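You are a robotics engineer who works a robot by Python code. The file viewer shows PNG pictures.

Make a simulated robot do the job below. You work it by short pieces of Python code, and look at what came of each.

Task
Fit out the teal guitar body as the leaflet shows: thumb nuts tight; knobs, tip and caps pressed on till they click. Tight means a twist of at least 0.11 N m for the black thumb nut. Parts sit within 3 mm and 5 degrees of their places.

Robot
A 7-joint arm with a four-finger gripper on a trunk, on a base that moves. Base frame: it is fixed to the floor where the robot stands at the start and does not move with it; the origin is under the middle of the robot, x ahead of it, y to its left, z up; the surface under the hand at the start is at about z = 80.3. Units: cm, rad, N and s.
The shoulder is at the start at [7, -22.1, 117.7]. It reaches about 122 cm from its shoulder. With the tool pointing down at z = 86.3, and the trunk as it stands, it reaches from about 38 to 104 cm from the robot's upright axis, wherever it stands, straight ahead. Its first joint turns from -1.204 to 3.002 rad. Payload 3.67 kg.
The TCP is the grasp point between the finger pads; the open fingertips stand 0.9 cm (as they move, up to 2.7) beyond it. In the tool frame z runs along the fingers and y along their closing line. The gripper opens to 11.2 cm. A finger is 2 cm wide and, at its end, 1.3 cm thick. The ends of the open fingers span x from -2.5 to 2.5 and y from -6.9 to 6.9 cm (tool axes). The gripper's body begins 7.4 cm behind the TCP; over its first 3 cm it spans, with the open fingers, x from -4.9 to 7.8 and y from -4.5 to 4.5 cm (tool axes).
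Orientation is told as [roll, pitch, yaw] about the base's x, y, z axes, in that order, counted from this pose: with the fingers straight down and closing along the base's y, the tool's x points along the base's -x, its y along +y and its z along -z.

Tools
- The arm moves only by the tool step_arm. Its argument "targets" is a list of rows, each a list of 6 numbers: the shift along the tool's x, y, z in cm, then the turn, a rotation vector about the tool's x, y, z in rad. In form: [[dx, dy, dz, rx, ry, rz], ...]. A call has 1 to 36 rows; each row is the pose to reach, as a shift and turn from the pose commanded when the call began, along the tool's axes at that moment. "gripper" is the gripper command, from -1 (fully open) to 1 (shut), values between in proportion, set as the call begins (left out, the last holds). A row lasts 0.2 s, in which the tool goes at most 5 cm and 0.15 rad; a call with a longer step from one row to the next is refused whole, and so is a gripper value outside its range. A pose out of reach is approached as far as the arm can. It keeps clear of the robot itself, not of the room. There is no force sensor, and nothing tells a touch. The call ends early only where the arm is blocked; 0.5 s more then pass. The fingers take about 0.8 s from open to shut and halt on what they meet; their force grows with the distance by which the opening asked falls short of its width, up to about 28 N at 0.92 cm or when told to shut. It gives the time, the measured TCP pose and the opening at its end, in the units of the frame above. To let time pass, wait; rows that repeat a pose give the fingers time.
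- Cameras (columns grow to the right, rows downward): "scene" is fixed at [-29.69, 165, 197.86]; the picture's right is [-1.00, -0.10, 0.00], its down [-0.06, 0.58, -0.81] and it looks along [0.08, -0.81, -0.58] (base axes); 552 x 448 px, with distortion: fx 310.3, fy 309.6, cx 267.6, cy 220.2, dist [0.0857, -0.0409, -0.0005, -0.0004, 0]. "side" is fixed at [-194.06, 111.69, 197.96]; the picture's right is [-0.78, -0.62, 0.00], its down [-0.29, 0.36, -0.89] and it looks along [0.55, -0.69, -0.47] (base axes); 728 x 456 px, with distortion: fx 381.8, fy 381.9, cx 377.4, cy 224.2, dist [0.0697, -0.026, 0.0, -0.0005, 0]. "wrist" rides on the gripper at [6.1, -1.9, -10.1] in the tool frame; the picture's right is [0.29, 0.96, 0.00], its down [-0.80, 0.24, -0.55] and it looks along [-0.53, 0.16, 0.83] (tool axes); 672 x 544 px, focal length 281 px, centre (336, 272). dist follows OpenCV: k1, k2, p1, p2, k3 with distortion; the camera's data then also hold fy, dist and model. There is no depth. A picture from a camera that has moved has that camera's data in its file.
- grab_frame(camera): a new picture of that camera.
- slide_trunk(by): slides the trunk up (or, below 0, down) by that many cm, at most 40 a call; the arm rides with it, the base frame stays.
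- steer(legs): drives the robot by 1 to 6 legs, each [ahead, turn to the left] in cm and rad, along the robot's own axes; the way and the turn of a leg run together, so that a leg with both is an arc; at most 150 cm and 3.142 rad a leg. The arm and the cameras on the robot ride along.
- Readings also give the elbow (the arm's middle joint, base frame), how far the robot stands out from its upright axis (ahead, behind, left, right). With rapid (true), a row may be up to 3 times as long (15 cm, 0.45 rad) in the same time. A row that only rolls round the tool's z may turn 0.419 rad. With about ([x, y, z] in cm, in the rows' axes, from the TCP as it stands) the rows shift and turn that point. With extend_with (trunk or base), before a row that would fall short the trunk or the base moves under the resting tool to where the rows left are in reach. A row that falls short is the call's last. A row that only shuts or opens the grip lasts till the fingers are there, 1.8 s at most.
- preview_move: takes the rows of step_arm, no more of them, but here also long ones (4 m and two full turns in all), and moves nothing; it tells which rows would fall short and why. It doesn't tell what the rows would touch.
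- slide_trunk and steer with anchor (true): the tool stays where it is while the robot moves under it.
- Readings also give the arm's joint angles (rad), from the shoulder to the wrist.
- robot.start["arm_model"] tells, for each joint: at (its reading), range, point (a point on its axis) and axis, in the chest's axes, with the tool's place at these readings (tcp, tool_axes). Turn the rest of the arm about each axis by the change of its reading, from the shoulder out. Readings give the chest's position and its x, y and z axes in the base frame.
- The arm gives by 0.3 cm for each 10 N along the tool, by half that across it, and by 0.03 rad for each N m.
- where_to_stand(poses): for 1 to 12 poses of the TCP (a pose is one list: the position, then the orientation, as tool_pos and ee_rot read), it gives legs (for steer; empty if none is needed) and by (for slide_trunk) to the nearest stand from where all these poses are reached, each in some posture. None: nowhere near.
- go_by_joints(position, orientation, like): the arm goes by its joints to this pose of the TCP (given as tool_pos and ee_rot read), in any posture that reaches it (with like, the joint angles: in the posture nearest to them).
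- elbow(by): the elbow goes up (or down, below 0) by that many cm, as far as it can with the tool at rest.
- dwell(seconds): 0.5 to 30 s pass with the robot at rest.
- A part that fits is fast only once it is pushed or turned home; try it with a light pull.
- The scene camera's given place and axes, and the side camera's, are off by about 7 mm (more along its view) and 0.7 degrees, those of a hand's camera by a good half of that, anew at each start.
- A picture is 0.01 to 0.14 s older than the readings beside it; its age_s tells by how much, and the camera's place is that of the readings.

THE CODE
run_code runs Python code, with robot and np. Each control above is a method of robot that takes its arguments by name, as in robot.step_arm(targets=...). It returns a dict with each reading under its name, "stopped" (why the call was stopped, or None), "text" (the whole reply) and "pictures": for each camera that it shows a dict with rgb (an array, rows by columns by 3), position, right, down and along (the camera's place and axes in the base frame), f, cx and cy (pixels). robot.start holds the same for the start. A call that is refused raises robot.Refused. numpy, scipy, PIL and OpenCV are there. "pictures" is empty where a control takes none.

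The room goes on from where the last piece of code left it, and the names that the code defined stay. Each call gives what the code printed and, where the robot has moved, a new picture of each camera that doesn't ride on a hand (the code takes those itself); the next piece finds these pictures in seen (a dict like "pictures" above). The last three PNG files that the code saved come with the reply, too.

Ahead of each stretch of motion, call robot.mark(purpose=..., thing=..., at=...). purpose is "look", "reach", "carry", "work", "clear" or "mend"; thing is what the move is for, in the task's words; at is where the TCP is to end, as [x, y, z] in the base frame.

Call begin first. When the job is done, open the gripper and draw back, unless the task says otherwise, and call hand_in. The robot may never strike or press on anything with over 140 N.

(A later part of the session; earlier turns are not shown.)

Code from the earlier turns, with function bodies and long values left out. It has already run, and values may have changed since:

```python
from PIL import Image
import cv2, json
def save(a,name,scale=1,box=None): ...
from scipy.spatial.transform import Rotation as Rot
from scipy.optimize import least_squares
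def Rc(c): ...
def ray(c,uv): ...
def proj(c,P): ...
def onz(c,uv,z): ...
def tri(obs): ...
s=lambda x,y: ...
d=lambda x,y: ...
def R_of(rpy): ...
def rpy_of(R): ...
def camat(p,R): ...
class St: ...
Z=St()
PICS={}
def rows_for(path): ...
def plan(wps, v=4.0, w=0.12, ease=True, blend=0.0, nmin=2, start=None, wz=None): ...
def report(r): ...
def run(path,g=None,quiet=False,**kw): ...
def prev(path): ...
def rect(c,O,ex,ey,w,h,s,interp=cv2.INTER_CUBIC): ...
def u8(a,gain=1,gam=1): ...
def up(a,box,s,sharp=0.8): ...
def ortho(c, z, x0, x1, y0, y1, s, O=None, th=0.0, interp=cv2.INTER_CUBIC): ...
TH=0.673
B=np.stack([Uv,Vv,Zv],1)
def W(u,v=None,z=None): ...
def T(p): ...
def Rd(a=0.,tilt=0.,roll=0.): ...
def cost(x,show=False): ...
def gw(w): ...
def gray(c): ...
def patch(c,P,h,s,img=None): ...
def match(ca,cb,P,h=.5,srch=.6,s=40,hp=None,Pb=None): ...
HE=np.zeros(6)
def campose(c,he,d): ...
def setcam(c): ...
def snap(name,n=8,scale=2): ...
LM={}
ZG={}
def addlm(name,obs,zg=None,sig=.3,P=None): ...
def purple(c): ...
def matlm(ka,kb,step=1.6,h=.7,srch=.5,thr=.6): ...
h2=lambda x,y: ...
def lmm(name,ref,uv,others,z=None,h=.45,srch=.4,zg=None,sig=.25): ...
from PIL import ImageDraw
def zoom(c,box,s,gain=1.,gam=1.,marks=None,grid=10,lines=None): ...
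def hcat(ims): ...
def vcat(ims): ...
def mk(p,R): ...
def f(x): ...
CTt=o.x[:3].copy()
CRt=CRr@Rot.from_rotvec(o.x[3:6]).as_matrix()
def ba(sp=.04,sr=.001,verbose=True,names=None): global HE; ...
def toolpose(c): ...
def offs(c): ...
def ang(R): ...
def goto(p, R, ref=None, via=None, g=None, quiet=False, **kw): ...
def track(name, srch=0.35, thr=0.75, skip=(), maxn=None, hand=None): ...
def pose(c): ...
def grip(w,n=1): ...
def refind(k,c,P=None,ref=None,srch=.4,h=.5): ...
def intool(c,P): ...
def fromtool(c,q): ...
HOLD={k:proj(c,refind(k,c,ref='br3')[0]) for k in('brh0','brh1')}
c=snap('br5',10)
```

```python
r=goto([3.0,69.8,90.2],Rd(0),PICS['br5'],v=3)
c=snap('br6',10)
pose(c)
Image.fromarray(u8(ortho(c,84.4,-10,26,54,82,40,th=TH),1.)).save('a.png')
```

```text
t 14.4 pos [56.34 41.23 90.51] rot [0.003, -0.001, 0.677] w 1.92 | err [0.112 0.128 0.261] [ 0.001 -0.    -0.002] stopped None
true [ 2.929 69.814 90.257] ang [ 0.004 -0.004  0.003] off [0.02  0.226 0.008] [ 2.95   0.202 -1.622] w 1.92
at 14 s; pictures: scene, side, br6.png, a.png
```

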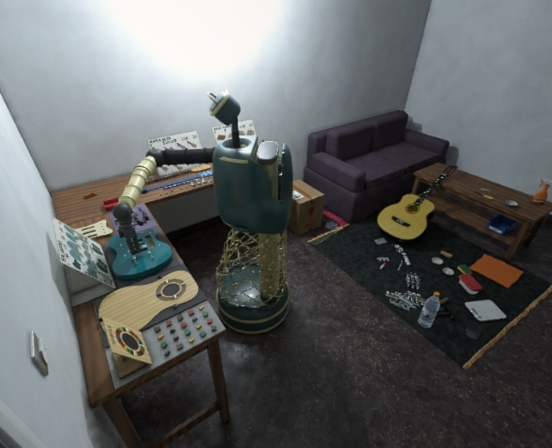

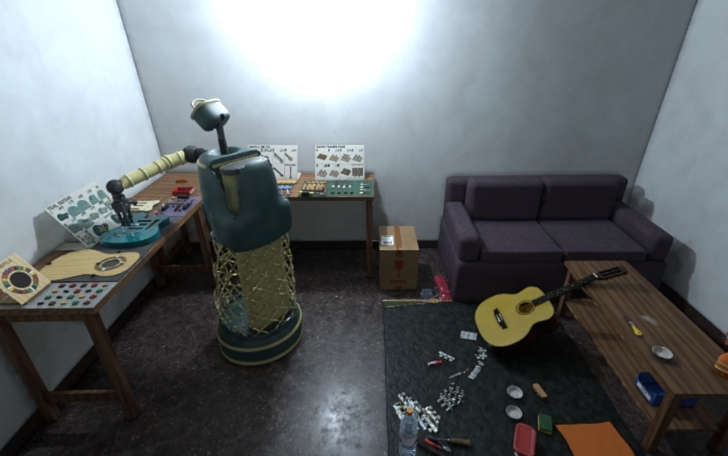

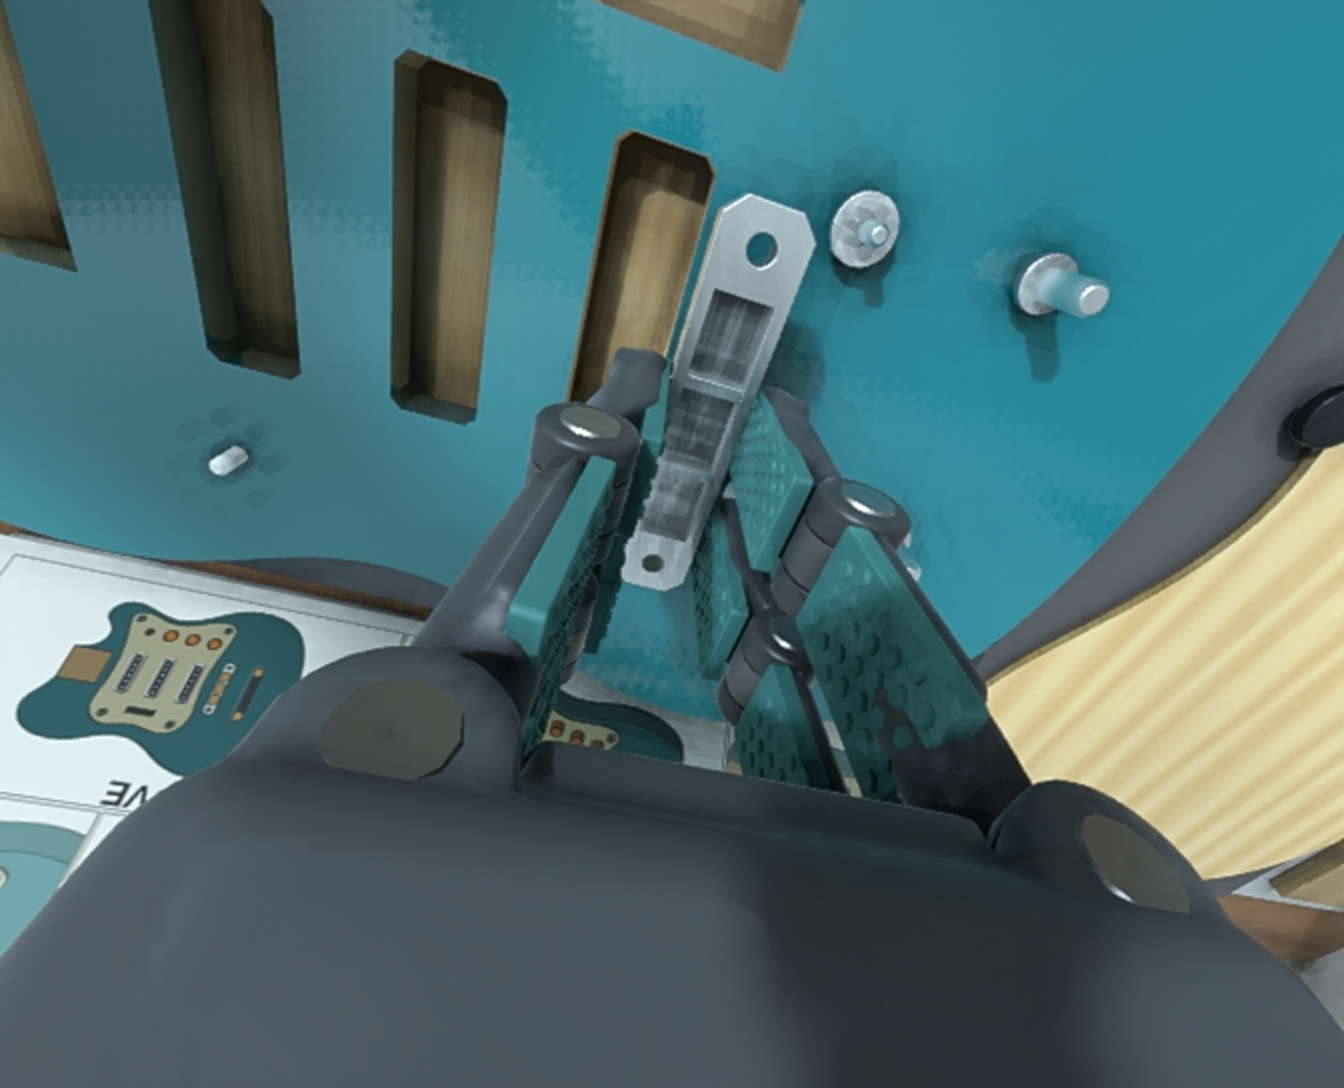

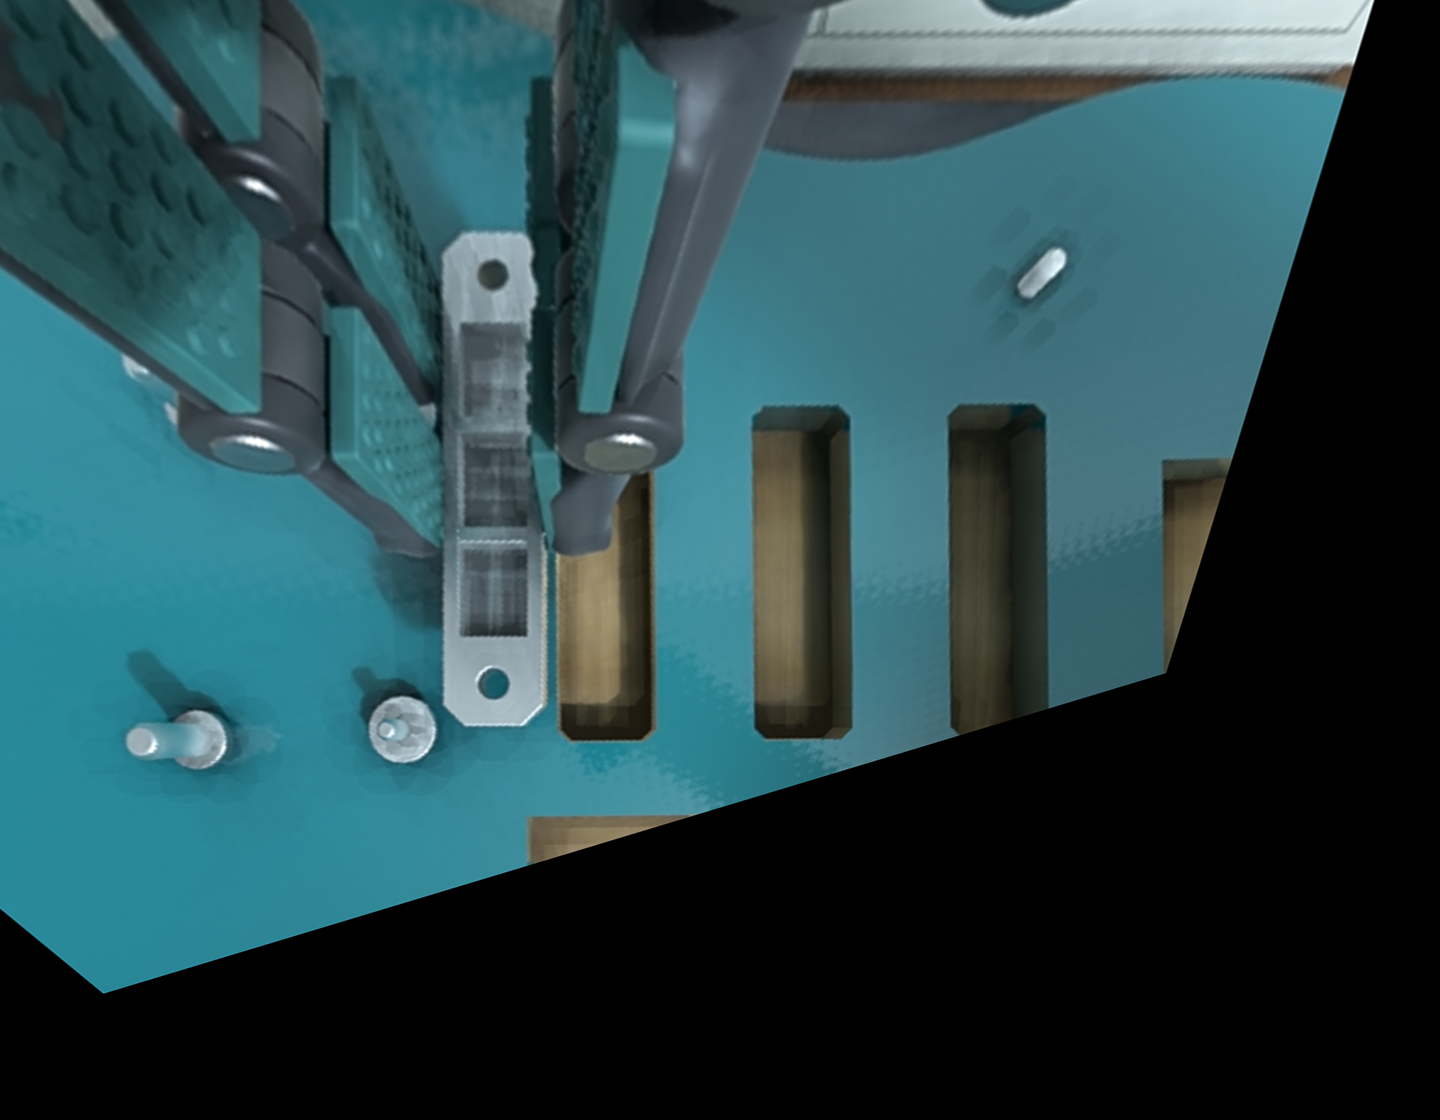

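```python
from scipy.ndimage import map_coordinates
def prior(c):
    p1,R1=campose(c,HE,np.zeros(6)); Rt=R_of(c['read']['ee_rot']); p2=np.array(c['read']['tool_pos'])+Rt@CTt; R2=Rt@CRt
    return .55*p1+.45*p2,Rot.from_matrix(np.array([R1,R2])).mean([.6,.4]).as_matrix()
def putcam(c,p,R):
    p1,R1=campose(c,HE,np.zeros(6)); c['d']=np.r_[p-p1,Rot.from_matrix(R@R1.T).as_rotvec()]; setcam(c)
def handmask(c,extra=None):
    # occluded area, from a box model of the fingers
    w=c['read']['width'];m=np.zeros((544,672),np.uint8);ct=mk(CTt,CRt)
    body=np.array([(0,950),(200,765),(235,755),(330,660),(400,640),(490,655),(525,735),(560,738),(990,820),(1030,775),(1100,785),(1230,915),(1344,1025),(1344,1088),(0,1088)])/2
    cv2.fillPoly(m,[body.astype(np.int32)],1)
    zt=ztip(w);h=w/2
    for sg in(-1,1):
        for x0,x1 in((-2.55,2.55),):
            boxes=[[(x,sg*y,z) for x in(x0,x1) for y,z in((h,zt),(h+.8,zt),(h+1.35,zt-.7),(h+1.4,zt-3.6),(h,zt-3.6))],
                   [(x,sg*y,z) for x in(x0,x1) for y,z in((h+.2,zt-3.4),(h+1.8,zt-3.0),(h+2.2,zt-4.2),(h+.1,zt-4.8),(4.6,-7.2),(2.4,-7.2))]]
            for b in boxes: cv2.fillConvexPoly(m,cv2.convexHull(proj(ct,np.array(b)).astype(np.int32)),1)
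    for b in (extra if extra is not None else c.get('held',[])): cv2.fillConvexPoly(m,cv2.convexHull(proj(ct,np.array(b)).astype(np.int32)),1)
    return cv2.dilate(m,np.ones((7,7),np.uint8))
def ztip(w): return float(np.interp(w,[0,2,3.2,5,7,9,11.22],[2.55,2.68,2.705,2.66,2.4,1.85,.9]))
def seg(a,b,n,m=.12):
    a,b=np.array(a,float),np.array(b,float);L=np.linalg.norm(b-a);t=np.linspace(m/L,1-m/L,n)[:,None]
    return np.c_[a+(b-a)*t,np.tile((b-a)/L,(n,1))]
def circ(x,y,z,r,n=20,a0=0,a1=2*np.pi):
    a=a0+(np.arange(n)+.5)*(a1-a0)/n;return np.c_[x+r*np.cos(a),y+r*np.sin(a),z+0*a,-np.sin(a),np.cos(a),0*a]
def rectm(x,y,z,hx,hy,ch=0,nx=5,ny=12):
    return np.r_[seg((x-hx+ch,y-hy,z),(x+hx-ch,y-hy,z),nx),seg((x+hx,y-hy+ch,z),(x+hx,y+hy-ch,z),ny),seg((x+hx-ch,y+hy,z),(x-hx+ch,y+hy,z),nx),seg((x-hx,y+hy-ch,z),(x-hx,y-hy+ch,z),ny)]
def Rz(a): return np.array([[np.cos(a),-np.sin(a),0],[np.sin(a),np.cos(a),0],[0,0,1.]])
def place(M,u,v,z,a,R=None):
    Q=B@Rz(a)@(np.eye(3) if R is None else R);return np.c_[M[:,:3]@Q.T+W(u,v,z),M[:,3:]@Q.T]
def edges(c,M,srch=2.5,mask=None,thr=4,chan=None):
    uv=proj(c,M[:,:3]);t=proj(c,M[:,:3]+.02*M[:,3:])-uv;t/=np.linalg.norm(t,axis=1)[:,None]+1e-12;n=np.c_[-t[:,1],t[:,0]]
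    ok=(uv[:,0]>4)&(uv[:,0]<667)&(uv[:,1]>4)&(uv[:,1]<539)&((M[:,:3]-c['position'])@c['along']>2)
    if mask is not None:
        ii=np.clip(np.round(uv).astype(int),0,[671,543]);ok&=mask[ii[:,1],ii[:,0]]==0
    s=np.arange(-srch-.5,srch+.51,.25)
    img=c['f32'].astype(np.float32) if chan is None else chan
    prof=0
    for k in(-.8,0,.8):
        q=(uv[:,None]+s[None,:,None]*n[:,None]+k*t[:,None]).astype(np.float32)
        prof=prof+cv2.remap(img,q[...,0],q[...,1],cv2.INTER_CUBIC)/3
    if prof.ndim==2: prof=prof[...,None]
    g=np.linalg.norm(prof[:,4:]-prof[:,:-4],axis=2);ss=s[2:-2]
    j=(g*np.exp(-.5*(ss/(1.5*srch))**2)).argmax(1);ok&=(j>0)&(j<len(ss)-1);i=np.arange(len(j));gm=g[i,j];ok&=gm>thr
    wgt=np.maximum(g-.6*gm[:,None],0)*(np.abs(ss[None]-ss[j][:,None])<=1.01)
    off=(wgt*ss).sum(1)/(wgt.sum(1)+1e-9)
    return ok,uv+off[:,None]*n,n,gm
def efit(fn,par,freep,pics,freecam=True,srchs=(4,2.5,1.5,1.5),sp=.06,sr=.0015,pri=None,verbose=True,thr=4,usemask=True,sig=.5,chan=None):
    par=dict(par);cs=[PICS[k] for k in pics];masks=[handmask(c) if usemask else None for c in cs];prs=[prior(c) for c in cs];par0=dict(par)
    fc=[freecam is True or (freecam and k in freecam) for k in pics]
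    x=np.r_[[par[k] for k in freep],np.concatenate([np.r_[c['position']-p,Rot.from_matrix(Rc(c)@R.T).as_rotvec()] for c,(p,R),f_ in zip(cs,prs,fc) if f_]+[np.zeros(0)])];nf=len(freep)
    def un(x):
        P=dict(par);P.update(zip(freep,x[:nf]));cams=[];j=nf
        for c,(p,R),f_ in zip(cs,prs,fc):
            if f_: cams.append(mk(p+x[j:j+3],Rot.from_rotvec(x[j+3:j+6]).as_matrix()@R));j+=6
            else: cams.append(mk(c['position'],Rc(c)))
        return P,cams
    for sr_ in srchs:
        P,cams=un(x);ms=[edges(dict(cm,f32=c['f32']),fn(P,cm,k),sr_,m,thr,None if chan is None else chan(c)) for cm,c,m,k in zip(cams,cs,masks,pics)]
        def data(x):
            P,cams=un(x);return [((proj(cm,fn(P,cm,k)[ok,:3])-q[ok])*n[ok]).sum(1) for cm,(ok,q,n,g),k in zip(cams,ms,pics)]
        def f(x):
            e=np.concatenate(data(x));sc=max(.35,sr_/4);e=np.sign(e)*np.sqrt(np.log1p((e/sc)**2))*sc/sig
            return np.r_[e,x[nf:]/np.tile([sp]*3+[sr]*3,sum(map(bool,fc))),[(x[i]-par0[k])/(pri or {}).get(k,1.) for i,k in enumerate(freep)]]
        o=least_squares(f,x,x_scale='jac',max_nfev=30);x=o.x
    P,cams=un(x);sd=np.sqrt(np.diag(np.linalg.pinv(o.jac.T@o.jac)))
    for c,cm,f_ in zip(cs,cams,fc):
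        if f_: putcam(c,cm['position'],Rc(cm))
    if verbose:
        if nf: print(' '.join(f'{k}={P[k]:.3f}({sd[i]:.3f})' for i,k in enumerate(freep)))
        j=nf
        for k,e,f_,m in zip(pics,data(x),fc,ms):
            print('  ',k,'n',len(e),'med|e|',np.median(np.abs(e)).round(2) if len(e) else None,'inl',(np.abs(e)<.7).sum(),*( ['d',x[j:j+3]@B,(x[j+3:j+6]@B*1000).round(1),'sd',sd[j:j+3]] if f_ else []));j+=6*bool(f_)
    return P
def overlay(c,M,box=None,s=4,gain=1.,gam=1.,col=(255,0,0)):
    uv=proj(c,M[:,:3])
    if box is None:
        box=(int(max(0,uv[:,0].min()-15)),int(max(0,uv[:,1].min()-15)),int(min(672,uv[:,0].max()+15)),int(min(544,uv[:,1].max()+15)))
    im=zoom(c,box,s,gain,gam);d=ImageDraw.Draw(im)
    for u,v in uv:
        x,y=(u-box[0]+.5)*s-.5,(v-box[1]+.5)*s-.5;d.ellipse([x-1,y-1,x+1,y+1],fill=col)
    return im
GP=dict(u=10.0,v=67.68,z=84.4,a=.005,px=4.9,cw=1.22,cl=4.15,kx=0.,ky=-7.5,kw=6.85,kl=1.4,nx=9.05,nw=2.75,bx=-9.85,by=3.9,bz=.6,br=.8,tx=-14.75,ty=4.05,tz=.5,tr=.7)
def gloc(P,k=''):
    return np.r_[rectm(-P['px'],0,0,P['cw'],P['cl'],.3),rectm(0,0,0,P['cw'],P['cl'],.3),rectm(P['px'],0,0,P['cw'],P['cl'],.3),rectm(P['kx'],P['ky'],0,P['kw'],P['kl'],0,20,6),
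      seg((P['nx'],-P['nw'],0),(P['nx'],P['nw'],0),8),seg((P['nx'],-P['nw'],0),(P['nx']+5,-P['nw'],0),8),seg((P['nx'],P['nw'],0),(P['nx']+5,P['nw'],0),8),
      circ(P['bx'],P['by'],P['bz'],P['br']),circ(P['bx'],-P['by'],P['bz'],P['br']),circ(P['tx'],P['ty'],P['tz'],P['tr']),circ(P['tx'],-P['ty'],P['tz'],P['tr'])]
def gfn(P,cm=None,k=''): return place(gloc(P),P['u'],P['v'],P['z'],P['a'])
def boxt(x0,x1,y0,y1,z0,z1): return [(x,y,z) for x in(x0,x1) for y in(y0,y1) for z in(z0,z1)]
for k in('br5','br6'): PICS[k]['held']=[boxt(-3.5,6.1,-1,1,2,2.9)];putcam(PICS[k],*prior(PICS[k]))
GP=efit(gfn,GP,list(GP),['br5','br6','w0','mat1','br1'],freecam=['br5','br6','w0'],srchs=(5,3,2,1.5,1.5))
overlay(PICS['br5'],gfn(GP),(60,0,672,320),2.6).save('a.png');overlay(PICS['br6'],gfn(GP),(0,0,612,320),2.6).save('b.png')
m=handmask(PICS['br6']);Image.fromarray((PICS['br6']['rgb']*(1-.5*m[...,None])).astype(np.uint8)).save('c.png')
```

```text
u=10.178(0.018) v=67.744(0.009) z=84.313(0.014) a=0.009(0.001) px=4.992(0.006) cw=1.246(0.003) cl=4.223(0.006) kx=-0.005(0.010) ky=-7.573(0.008) kw=7.039(0.011) kl=1.443(0.005) nx=9.188(0.012) nw=2.808(0.009) bx=-9.980(0.015) by=3.893(0.007) bz=0.699(0.015) br=0.812(0.004) tx=-14.995(0.021) ty=4.099(0.008) tz=0.681(0.019) tr=0.712(0.005)
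   br5 n 171 med|e| 0.12 inl 161 d [ 0.062 -0.055  0.056] [ 0.4 -0.5  0.5] sd [0.022 0.024 0.02 ]
   br6 n 125 med|e| 0.11 inl 124 d [0.052 0.021 0.06 ] [-0.2 -1.2 -0.8] sd [0.021 0.027 0.018]
   w0 n 242 med|e| 0.13 inl 238 d [0.051 0.063 0.028] [ 1.4 -1.7  0.7] sd [0.042 0.044 0.046]
   mat1 n 130 med|e| 0.15 inl 130
   br1 n 101 med|e| 0.1 inl 100
at 14 s; pictures: a.png, b.png, c.png
```

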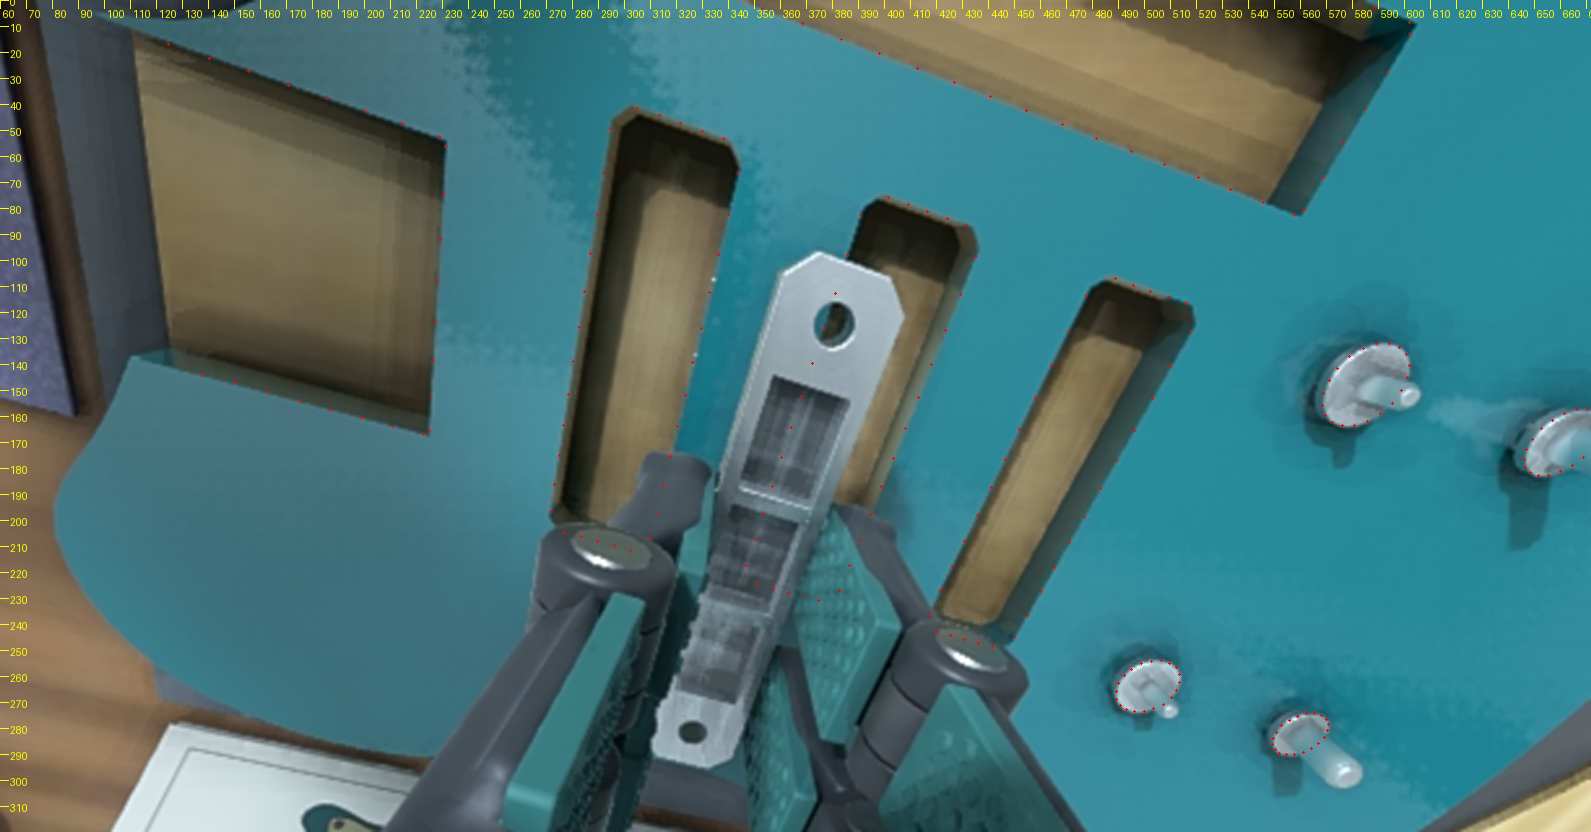

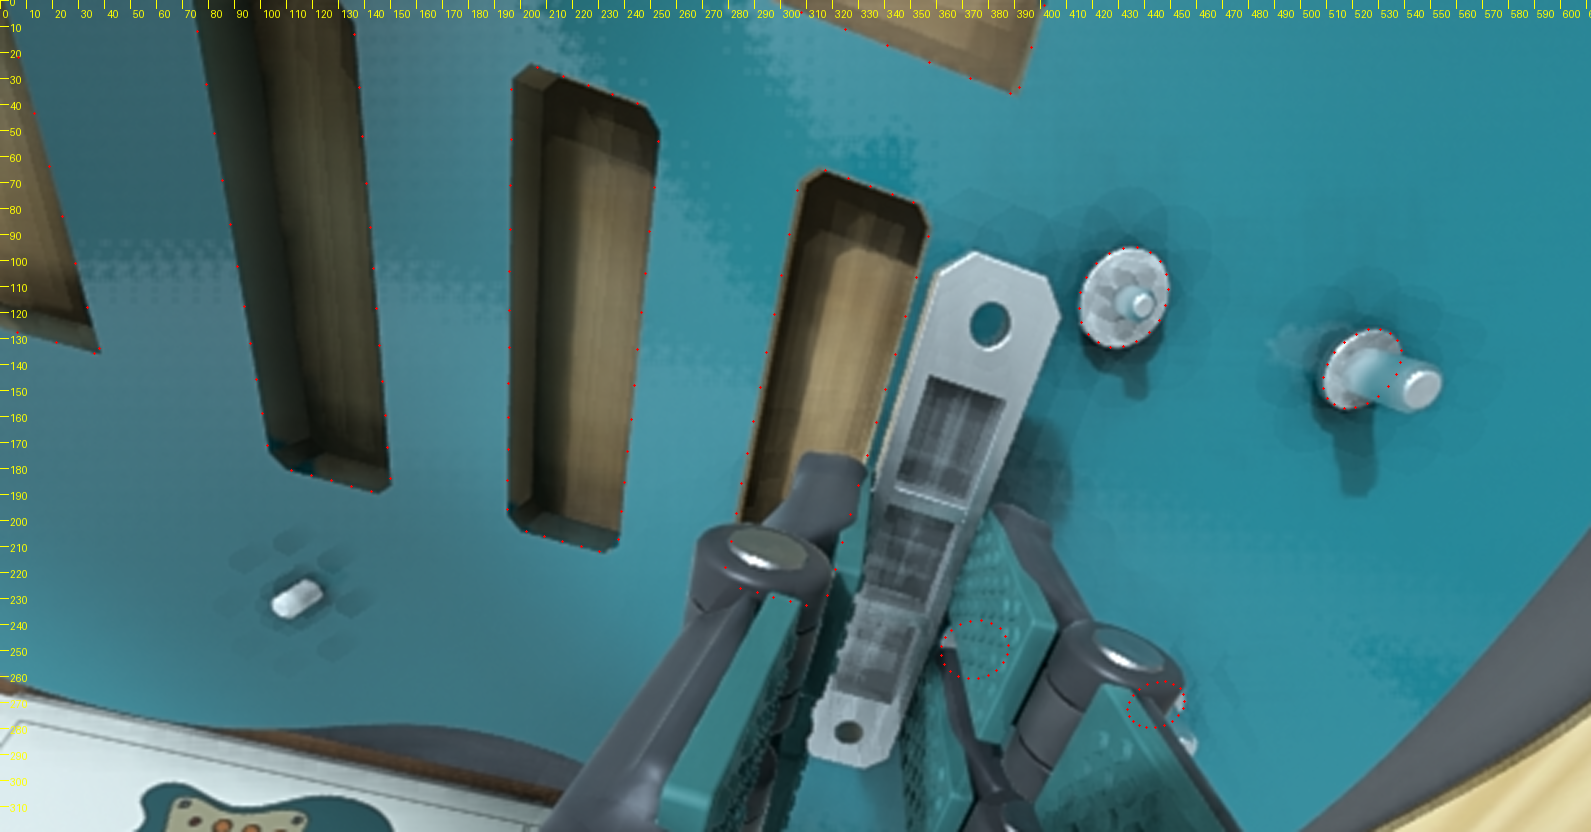

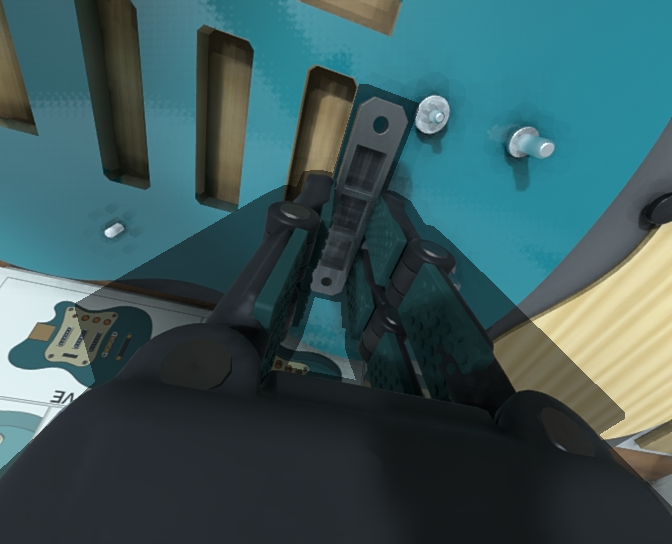

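```python
def handmask(c,extra=None):
    w=c['read']['width'];m=np.zeros((544,672),np.uint8);ct=mk(CTt,CRt)
    body=np.array([(0,950),(200,765),(235,755),(330,660),(400,640),(490,655),(525,735),(560,738),(990,820),(1030,775),(1100,785),(1230,915),(1344,1025),(1344,1088),(0,1088)])/2
    cv2.fillPoly(m,[body.astype(np.int32)],1)
    zt=ztip(w);h=w/2
    for sg in(-1,1):
        boxes=[[(x,sg*y,z) for x in(-2.55,2.55) for y,z in((h,zt),(h+.8,zt),(h+1.35,zt-.7),(h+1.4,zt-3.6),(h,zt-3.6))],
               [(x,sg*y,z) for x in(-2.55,2.55) for y,z in((h+.2,zt-3.4),(h+1.7,zt-3.2),(h+1.9,zt-4.2),(h+.1,zt-4.8),(3.0,-6.2),(1.8,-6.2))]]
        for b in boxes: cv2.fillConvexPoly(m,cv2.convexHull(proj(ct,np.array(b)).astype(np.int32)),1)
    for b in (extra if extra is not None else c.get('held',[])): cv2.fillConvexPoly(m,cv2.convexHull(proj(ct,np.array(b)).astype(np.int32)),1)
    return cv2.dilate(m,np.ones((5,5),np.uint8))
GP.update(px=5,bx=-10,by=3.9,tx=-15,ty=4.1,bz=.7,tz=.7,kx=0)
GP=efit(gfn,GP,'u v z a cw cl ky kw kl nx nw br tr'.split(),['br5','br6','w0','mat1','br1'],srchs=(2,1.5,1.5))
def G(x,y=None,z=None):
    q=np.array([x,y,z] if y is not None else x,float);return q@(B@Rz(GP['a'])).T+W(GP['u'],GP['v'],GP['z'])
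def toG(P): return (np.array(P)-W(GP['u'],GP['v'],GP['z']))@(B@Rz(GP['a']))
P,e=tri([(PICS['br6'],np.array([438.5,117])),(PICS['br5'],np.array([602,151.5]))]);print('post tip',toG(P),e)
def onaxis(c,uv,x,y):
    o=least_squares(lambda z:proj(c,G(x,y,z[0]))-uv,[1.]);return o.x[0],o.fun
print(onaxis(PICS['br6'],np.array([546,149]),-15,-4.1),onaxis(PICS['br5'],np.array([578,297.5]),-15,4.1))
# held part: model in tool axes.  part axes (x,y,z up) -> tool
R_t=(Rd(0).T@B)   # table axes in tool axes for Rd(0)
def held(M,P,cm):
    R=Rc(cm)@CRt.T;p=cm['position']-R@CTt
    Q=R@R_t@Rot.from_rotvec([P['rx'],P['ry'],P['rz']]).as_matrix()
    return np.c_[M[:,:3]@Q.T+p+R@R_t@[P['x'],P['y'],P['h']],M[:,3:]@Q.T]
def bloc(P):
    return np.r_[rectm(0,0,0,P['hw'],P['hl'],.4,5,16),circ(0,3.9,0,P['r'],14),circ(0,-3.9,0,P['r'],14),*[rectm(0,k*P['ps'],0,P['pw'],P['pl'],0,4,5) for k in(-1,0,1)]]
BP=dict(x=0,y=-1.28,h=-2.08,rx=0,ry=0,rz=0,hw=1,hl=4.72,r=.29,ps=2.05,pw=.63,pl=.9)
BP=efit(lambda P,cm,k:held(bloc(P),P,cm),BP,list(BP),['br4','br5','br6'],freecam=False,usemask=False,srchs=(3,2,1.5),pri=dict(rx=.01,ry=.01))
overlay(PICS['br6'],held(bloc(BP),BP,PICS['br6']),None,6).save('a.png')
pose(PICS['br6'])
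```

```text
u=10.120(0.032) v=67.747(0.032) z=84.232(0.034) a=0.009(0.001) cw=1.249(0.003) cl=4.231(0.005) ky=-7.588(0.007) kw=7.054(0.009) kl=1.448(0.005) nx=9.202(0.009) nw=2.813(0.009) br=0.812(0.004) tr=0.711(0.005)
   br5 n 172 med|e| 0.12 inl 164 d [ 0.016 -0.056  0.003] [ 0.4 -0.3  0.9] sd [0.034 0.034 0.034]
   br6 n 132 med|e| 0.12 inl 128 d [-0.009  0.017  0.004] [-0.3 -1.  -0.6] sd [0.034 0.034 0.034]
   w0 n 170 med|e| 0.13 inl 167 d [ 0.021  0.052 -0.002] [ 1.1 -0.5  0.8] sd [0.044 0.046 0.047]
   mat1 n 130 med|e| 0.15 inl 130 d [ 0.009 -0.03   0.012] [-0.4 -0.9  0.3] sd [0.045 0.042 0.047]
   br1 n 144 med|e| 0.08 inl 141 d [-0.036  0.017 -0.015] [ 0.4 -1.  -0.3] sd [0.039 0.038 0.045]
post tip [-9.944 -3.918  1.927] [array([ 0.2, -0.5]), array([-0.3,  0.4])]
(np.float64(2.558404161134007), array([-0.075,  0.235])) (np.float64(2.5155818859877987), array([-0.497,  0.554]))
x=0.020(0.004) y=-1.263(0.005) h=-2.078(0.019) rx=-0.004(0.004) ry=0.000(0.009) rz=-0.003(0.001) hw=0.962(0.005) hl=4.705(0.006) r=0.294(0.003) ps=2.080(0.005) pw=0.638(0.004) pl=0.911(0.004)
   br4 n 107 med|e| 0.18 inl 98
   br5 n 108 med|e| 0.15 inl 91
   br6 n 107 med|e| 0.13 inl 91
true [ 2.911 69.805 90.372] ang [ 0.003 -0.002  0.002] off [0.003 0.217 0.123] [ 1.662 -0.757 -2.239] w 1.92
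at 14 s; pictures: a.png
```

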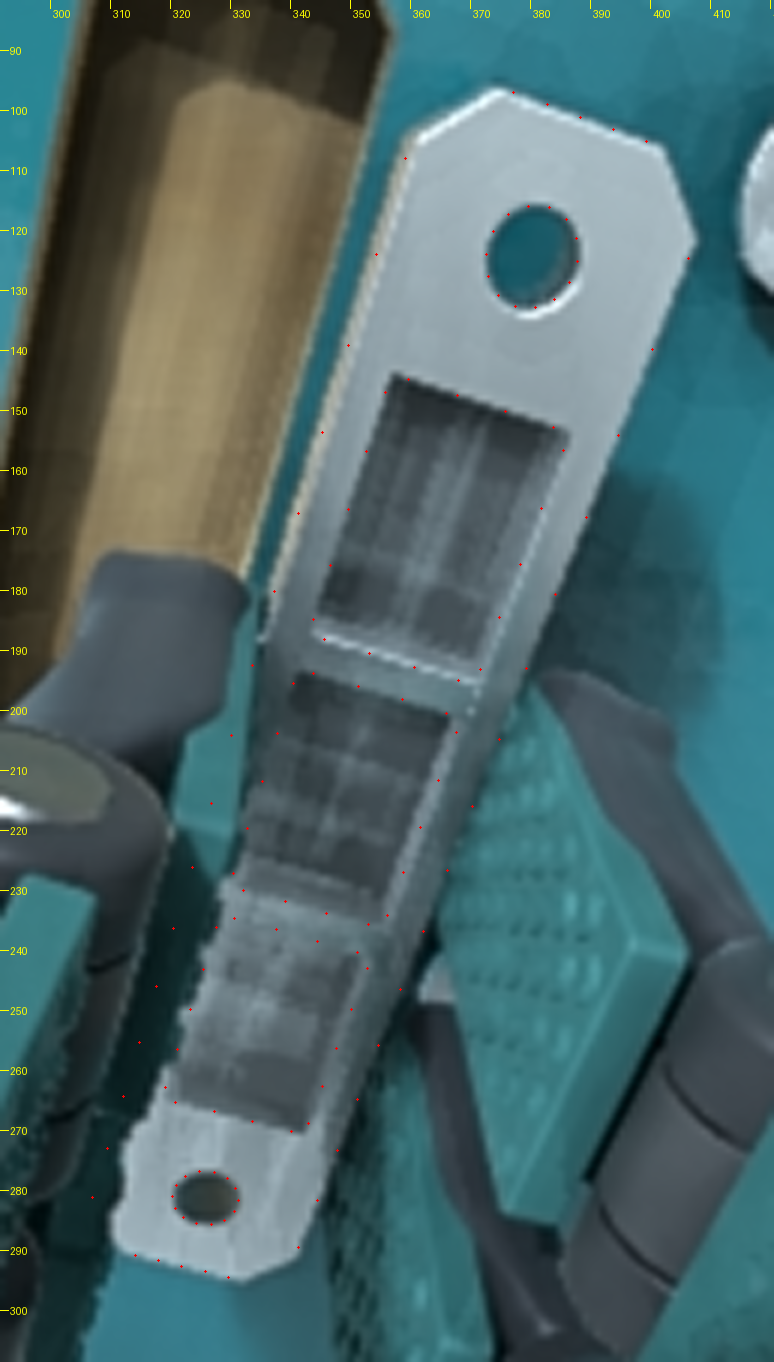

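```python
def tcp_for(g,H,a=0.,level=True):
    # g: place of the part's origin in guitar axes; a: its turn against the guitar
    Rh=Rot.from_rotvec([H['rx'],H['ry'],H['rz']]).as_matrix()
    R=B@Rz(GP['a']+a)@(R_t@Rh).T
    return T(G(g)-R@R_t@[H['x'],H['y'],H['h']]),R
def partpose(c,H):
    p,R=toolpose(c);Q=(B@Rz(GP['a'])).T@R@R_t@Rot.from_rotvec([H['rx'],H['ry'],H['rz']]).as_matrix()
    return toG(p+R@R_t@[H['x'],H['y'],H['h']]),Rot.from_matrix(Q).as_rotvec()
GM=gloc(GP)   # what is seen of the guitar, in its own axes
def gM(P,cm=None,k=''): return place(GM,GP['u'],GP['v'],GP['z'],GP['a'])
def locate(name,heldb=None,n=8,scale=0,srchs=(5,3,1.5,1.5)):
    c=snap(name,n,scale);c['held']=heldb or [];putcam(c,*prior(c))
    efit(gM,{},[],[name],srchs=srchs);pose(c);return c
BP.update(rx=-.002,ry=0)
p,R=tcp_for([-10,0,2.05+.82],BP);print(p,ang(R))
r=goto(p,R,PICS['br6'],v=1.5)
c=locate('br7',[boxt(-3.5,6.1,-1,1,2,2.9)],scale=2)
print(partpose(c,BP))
```

```text
[ 0.085 68.915 89.183] [ 0.012 -0.002 -0.   ]
t 15.6 pos [53.68 42.6  89.11] rot [0.005, -0.001, 0.684] w 1.92 | err [-0.091 -0.158  0.05 ] [ 0.004  0.002 -0.003] stopped None
   br7 n 90 med|e| 0.29 inl 69 d [0. 0. 0.] [ 0. -0. -0.] sd [0.029 0.026 0.015]
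true [ 0.115 68.644 89.108] ang [ 0.013 -0.002  0.003] off [ 0.033 -0.054  0.048] [ 1.157  2.666 -1.312] w 1.92
(array([-9.978, -0.272,  2.796]), array([-0.   ,  0.003,  0.001]))
at 16 s; pictures: scene, side, br7.png
```

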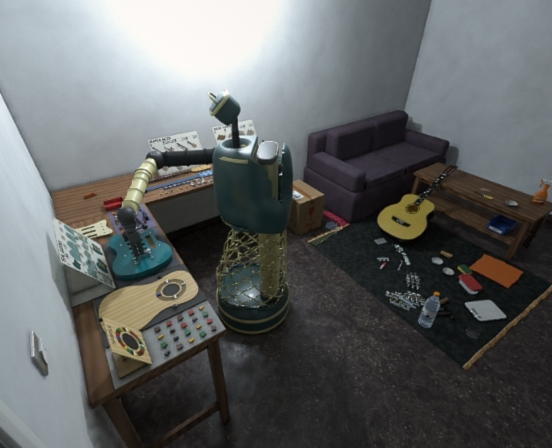

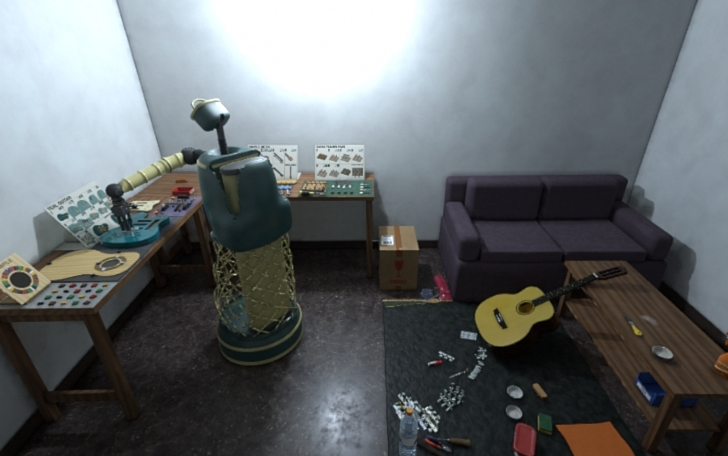

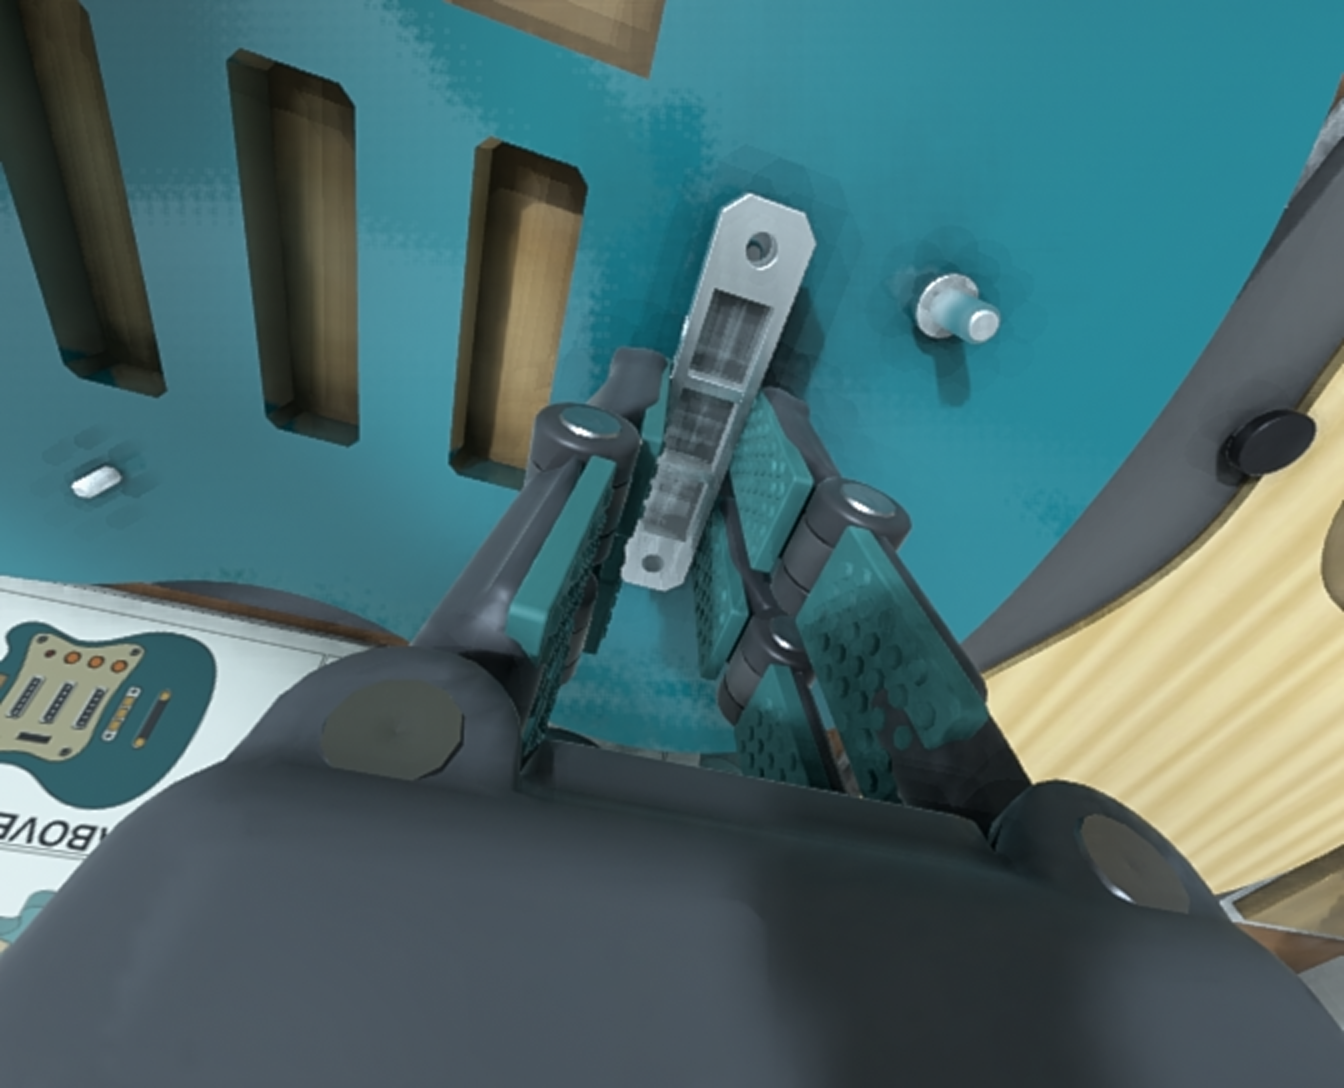

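```python
def efit(fn,par,freep,pics,freecam=True,srchs=(4,2.5,1.5,1.5),sp=.06,sr=.0015,pri=None,verbose=True,thr=4,usemask=True,sig=.5,chan=None):
    par=dict(par);cs=[PICS[k] for k in pics];masks=[handmask(c) if usemask else None for c in cs];prs=[prior(c) for c in cs];par0=dict(par)
    fc=[bool(freecam is True or (freecam and k in freecam)) for k in pics]
    x=np.r_[[par[k] for k in freep],np.concatenate([np.r_[c['position']-p,Rot.from_matrix(Rc(c)@R.T).as_rotvec()] for c,(p,R),f_ in zip(cs,prs,fc) if f_]+[np.zeros(0)])];nf=len(freep)
    xp=np.r_[x[:nf],np.zeros(len(x)-nf)];ps=np.r_[[(pri or {}).get(k,1.) for k in freep],np.tile([sp]*3+[sr]*3,sum(fc))]
    def un(x):
        P=dict(par);P.update(zip(freep,map(float,x[:nf])));cams=[];j=nf
        for c,(p,R),f_ in zip(cs,prs,fc):
            if f_: cams.append(mk(p+x[j:j+3],Rot.from_rotvec(x[j+3:j+6]).as_matrix()@R));j+=6
            else: cams.append(mk(c['position'],Rc(c)))
        return P,cams
    for sr_ in srchs:
        P,cams=un(x);ms=[edges(dict(cm,f32=c['f32']),fn(P,cm,k),sr_,m,thr,None if chan is None else chan(c)) for cm,c,m,k in zip(cams,cs,masks,pics)]
        def data(x):
            P,cams=un(x);return [((proj(cm,fn(P,cm,k)[ok,:3])-q[ok])*n[ok]).sum(1) for cm,(ok,q,n,g),k in zip(cams,ms,pics)]
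        e0=np.concatenate(data(x));J=np.stack([(np.concatenate(data(x+1e-5*d))-e0)/1e-5 for d in np.eye(len(x))],1);dx=np.zeros(len(x))
        for it in range(12):
            sc=max(.35,sr_/4)*(1+2*.5**it);e=e0+J@dx;w=1/(1+(e/sc)**2)/sig**2
            H=J.T@(J*w[:,None])+np.diag(1/ps**2);dx=np.linalg.solve(H,-J.T@(w*e0)-(x-xp)/ps**2)
        x=x+dx
    P,cams=un(x);sd=np.sqrt(np.diag(np.linalg.inv(H)))
    for c,cm,f_ in zip(cs,cams,fc):
        if f_: putcam(c,cm['position'],Rc(cm))
    if verbose:
        if nf: print(' '.join(f'{k}={P[k]:.3f}({sd[i]:.3f})' for i,k in enumerate(freep)))
        j=nf
        for k,e,f_,m in zip(pics,data(x),fc,ms):
            print('  ',k,'n',len(e),'med|e|',np.median(np.abs(e)).round(2) if len(e) else None,'inl',(np.abs(e)<.7).sum(),*( ['d',x[j:j+3]@B,(x[j+3:j+6]@B*1000).round(1),'sd',sd[j:j+3]] if f_ else []));j+=6*bool(f_)
    return P
efit(gM,{},[],['br7']);pose(c);print(partpose(c,BP))
for k,c_ in PICS.items():
    dp,dR=offs(c_);print(k,T(c_['cmd'][0]),T(dp),Rot.from_matrix(dR).as_rotvec()@B*1000,c_['read']['joint angles'],c_['read']['chest position'])
overlay(c,np.r_[place(np.r_[circ(-10,-3.9,1.85,.16),circ(-10,-3.9,1.65,.24),circ(-15,-4.1,2.55,.25)],GP['u'],GP['v'],GP['z'],GP['a'])],(350,90,510,190),9).save('a.png')
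```

```text
br7 n 110 med|e| 0.13 inl 110 d [-0.023  0.082  0.003] [ 0.4 -1.1 -0.4] sd [0.015 0.018 0.01 ]
true [ 0.106 68.731 89.11 ] ang [ 0.012 -0.002  0.002] off [0.024 0.033 0.051] [ 1.523  1.525 -1.679] w 1.92
(array([-9.985, -0.184,  2.798]), array([-0.   ,  0.002,  0.001]))
w0 [ -5.641  51.929 110.15 ] [-0.047  0.116 -0.026] [ 2.204 -1.679 -2.203] [1.995, -0.199, 1.587, 1.805, 1.962, 1.412, -1.166] [-0.05, -0.06, 117.8]
leaf1 [ 11.415  81.699 117.5  ] [ 0.09  -0.084  0.182] [-5.624  0.88  -0.825] [1.941, -0.14, 1.532, 1.319, 1.627, 1.265, -2.025] [-0.06, -0.06, 117.8]
mat1 [ 43.   68.  103.5] [-0.19  -0.048 -0.338] [0.115 2.283 1.79 ] [1.773, 0.23, 1.407, 1.337, 1.894, 1.628, -2.463] [-0.06, -0.1, 117.8]
br1 [33.6 59.5 90.5] [-0.018  0.197 -0.097] [ 2.703 -1.094 -3.464] [1.682, 0.318, 1.342, 1.766, 1.637, 1.36, -2.382] [-0.04, -0.0, 117.55]
br2 [34.391 59.71  84.769] [ 0.039 -0.12  -0.035] [ 4.566  0.398 -1.28 ] [1.628, 0.318, 1.292, 1.745, 1.581, 1.304, -2.41] [-0.05, -0.0, 117.55]
br3 [34.317 59.991 83.227] [ 0.019 -0.025 -0.02 ] [ 5.757  1.649 -0.715] [1.6, 0.309, 1.292, 1.728, 1.557, 1.297, -2.414] [0.08, -0.03, 117.72]
br4 [34.317 59.991 83.227] [ 0.071 -0.021  0.025] [ 2.915 -1.859 -0.903] [1.602, 0.307, 1.29, 1.726, 1.559, 1.3, -2.412] [0.09, -0.06, 117.72]
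br5 [12.  70.5 91.5] [0.045 0.205 0.009] [-0.392 -3.059 -4.887] [1.662, -0.117, 1.395, 1.449, 1.682, 1.4, -2.262] [0.16, -0.02, 117.59]
br6 [ 2.909 69.588 90.249] [0.003 0.217 0.123] [ 1.662 -0.757 -2.239] [1.649, -0.241, 1.393, 1.428, 1.676, 1.384, -2.168] [0.17, -0.02, 117.59]
br7 [ 0.083 68.698 89.06 ] [0.024 0.033 0.051] [ 1.523  1.525 -1.679] [1.639, -0.274, 1.382, 1.435, 1.665, 1.372, -2.133] [0.17, -0.03, 117.59]
at 16 s; pictures: a.png
```

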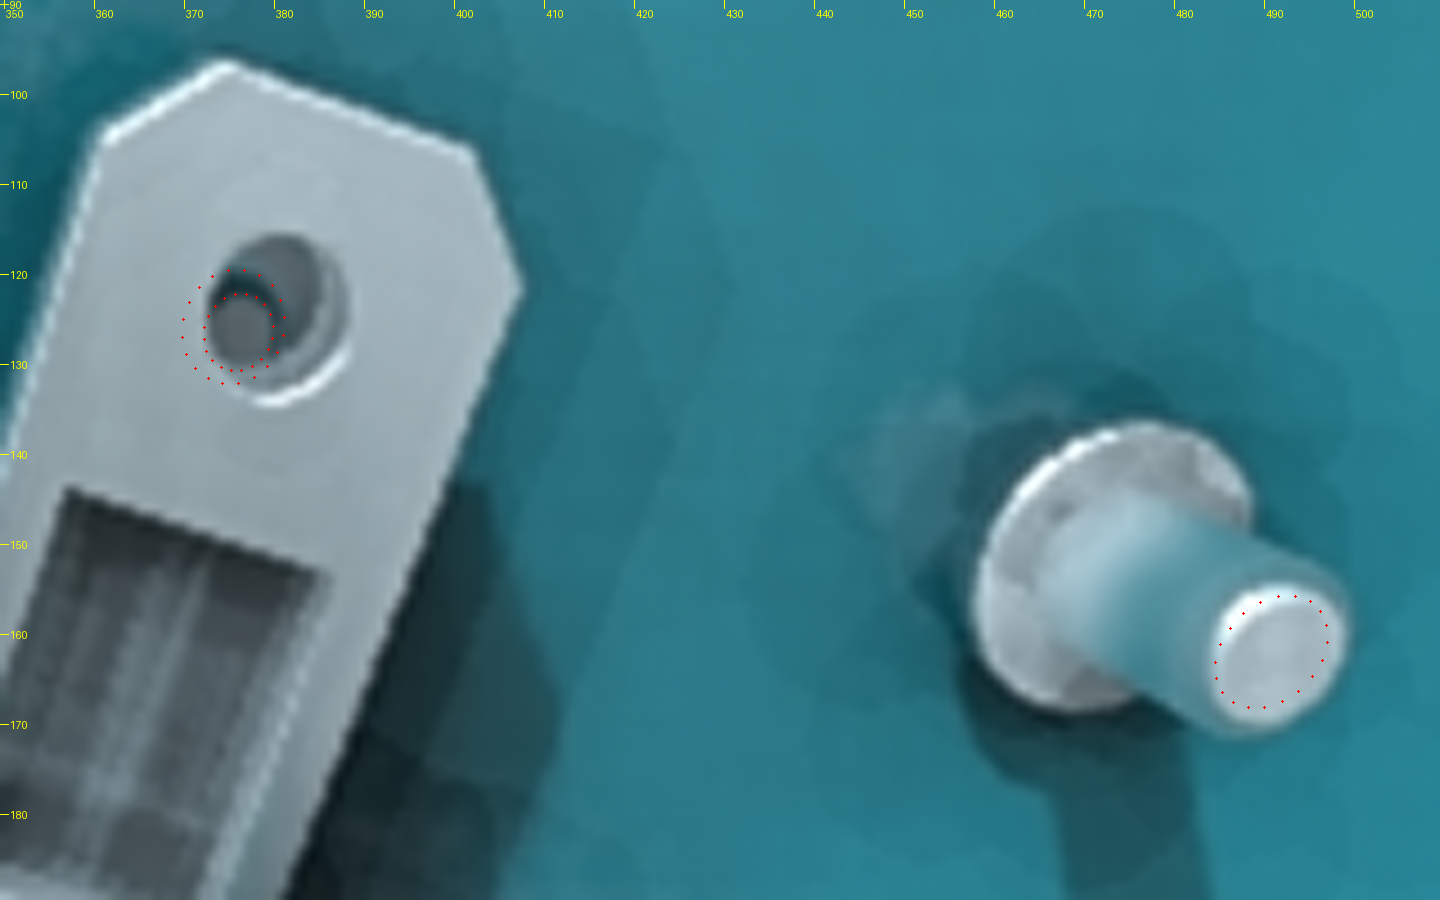

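```python
p,R=tcp_for([-10,0,1.95+.82],BP)
r=goto(p,R,PICS['br7'],v=1.)
c=locate('br8',[boxt(-3.5,6.1,-1,1,2,2.9)])
print(partpose(c,BP))
zoom(c,(350,90,410,150),9).save('a.png')
```

```text
t 16.5 pos [54.01 42.74 89.04] rot [0.005, -0.001, 0.684] w 1.92 | err [ 0.109 -0.149  0.008] [ 0.005  0.004 -0.003] stopped None
   br8 n 108 med|e| 0.16 inl 107 d [-0.05   0.091 -0.011] [ 0.6 -1.2  0.9] sd [0.015 0.018 0.01 ]
true [ 0.137 68.949 89.03 ] ang [ 0.013 -0.003  0.003] off [ 0.075  0.067 -0.002] [ 2.002  4.048 -0.956] w 1.92
(array([-9.952,  0.035,  2.717]), array([0.001, 0.003, 0.001]))
at 16 s; pictures: scene, side, a.png
```

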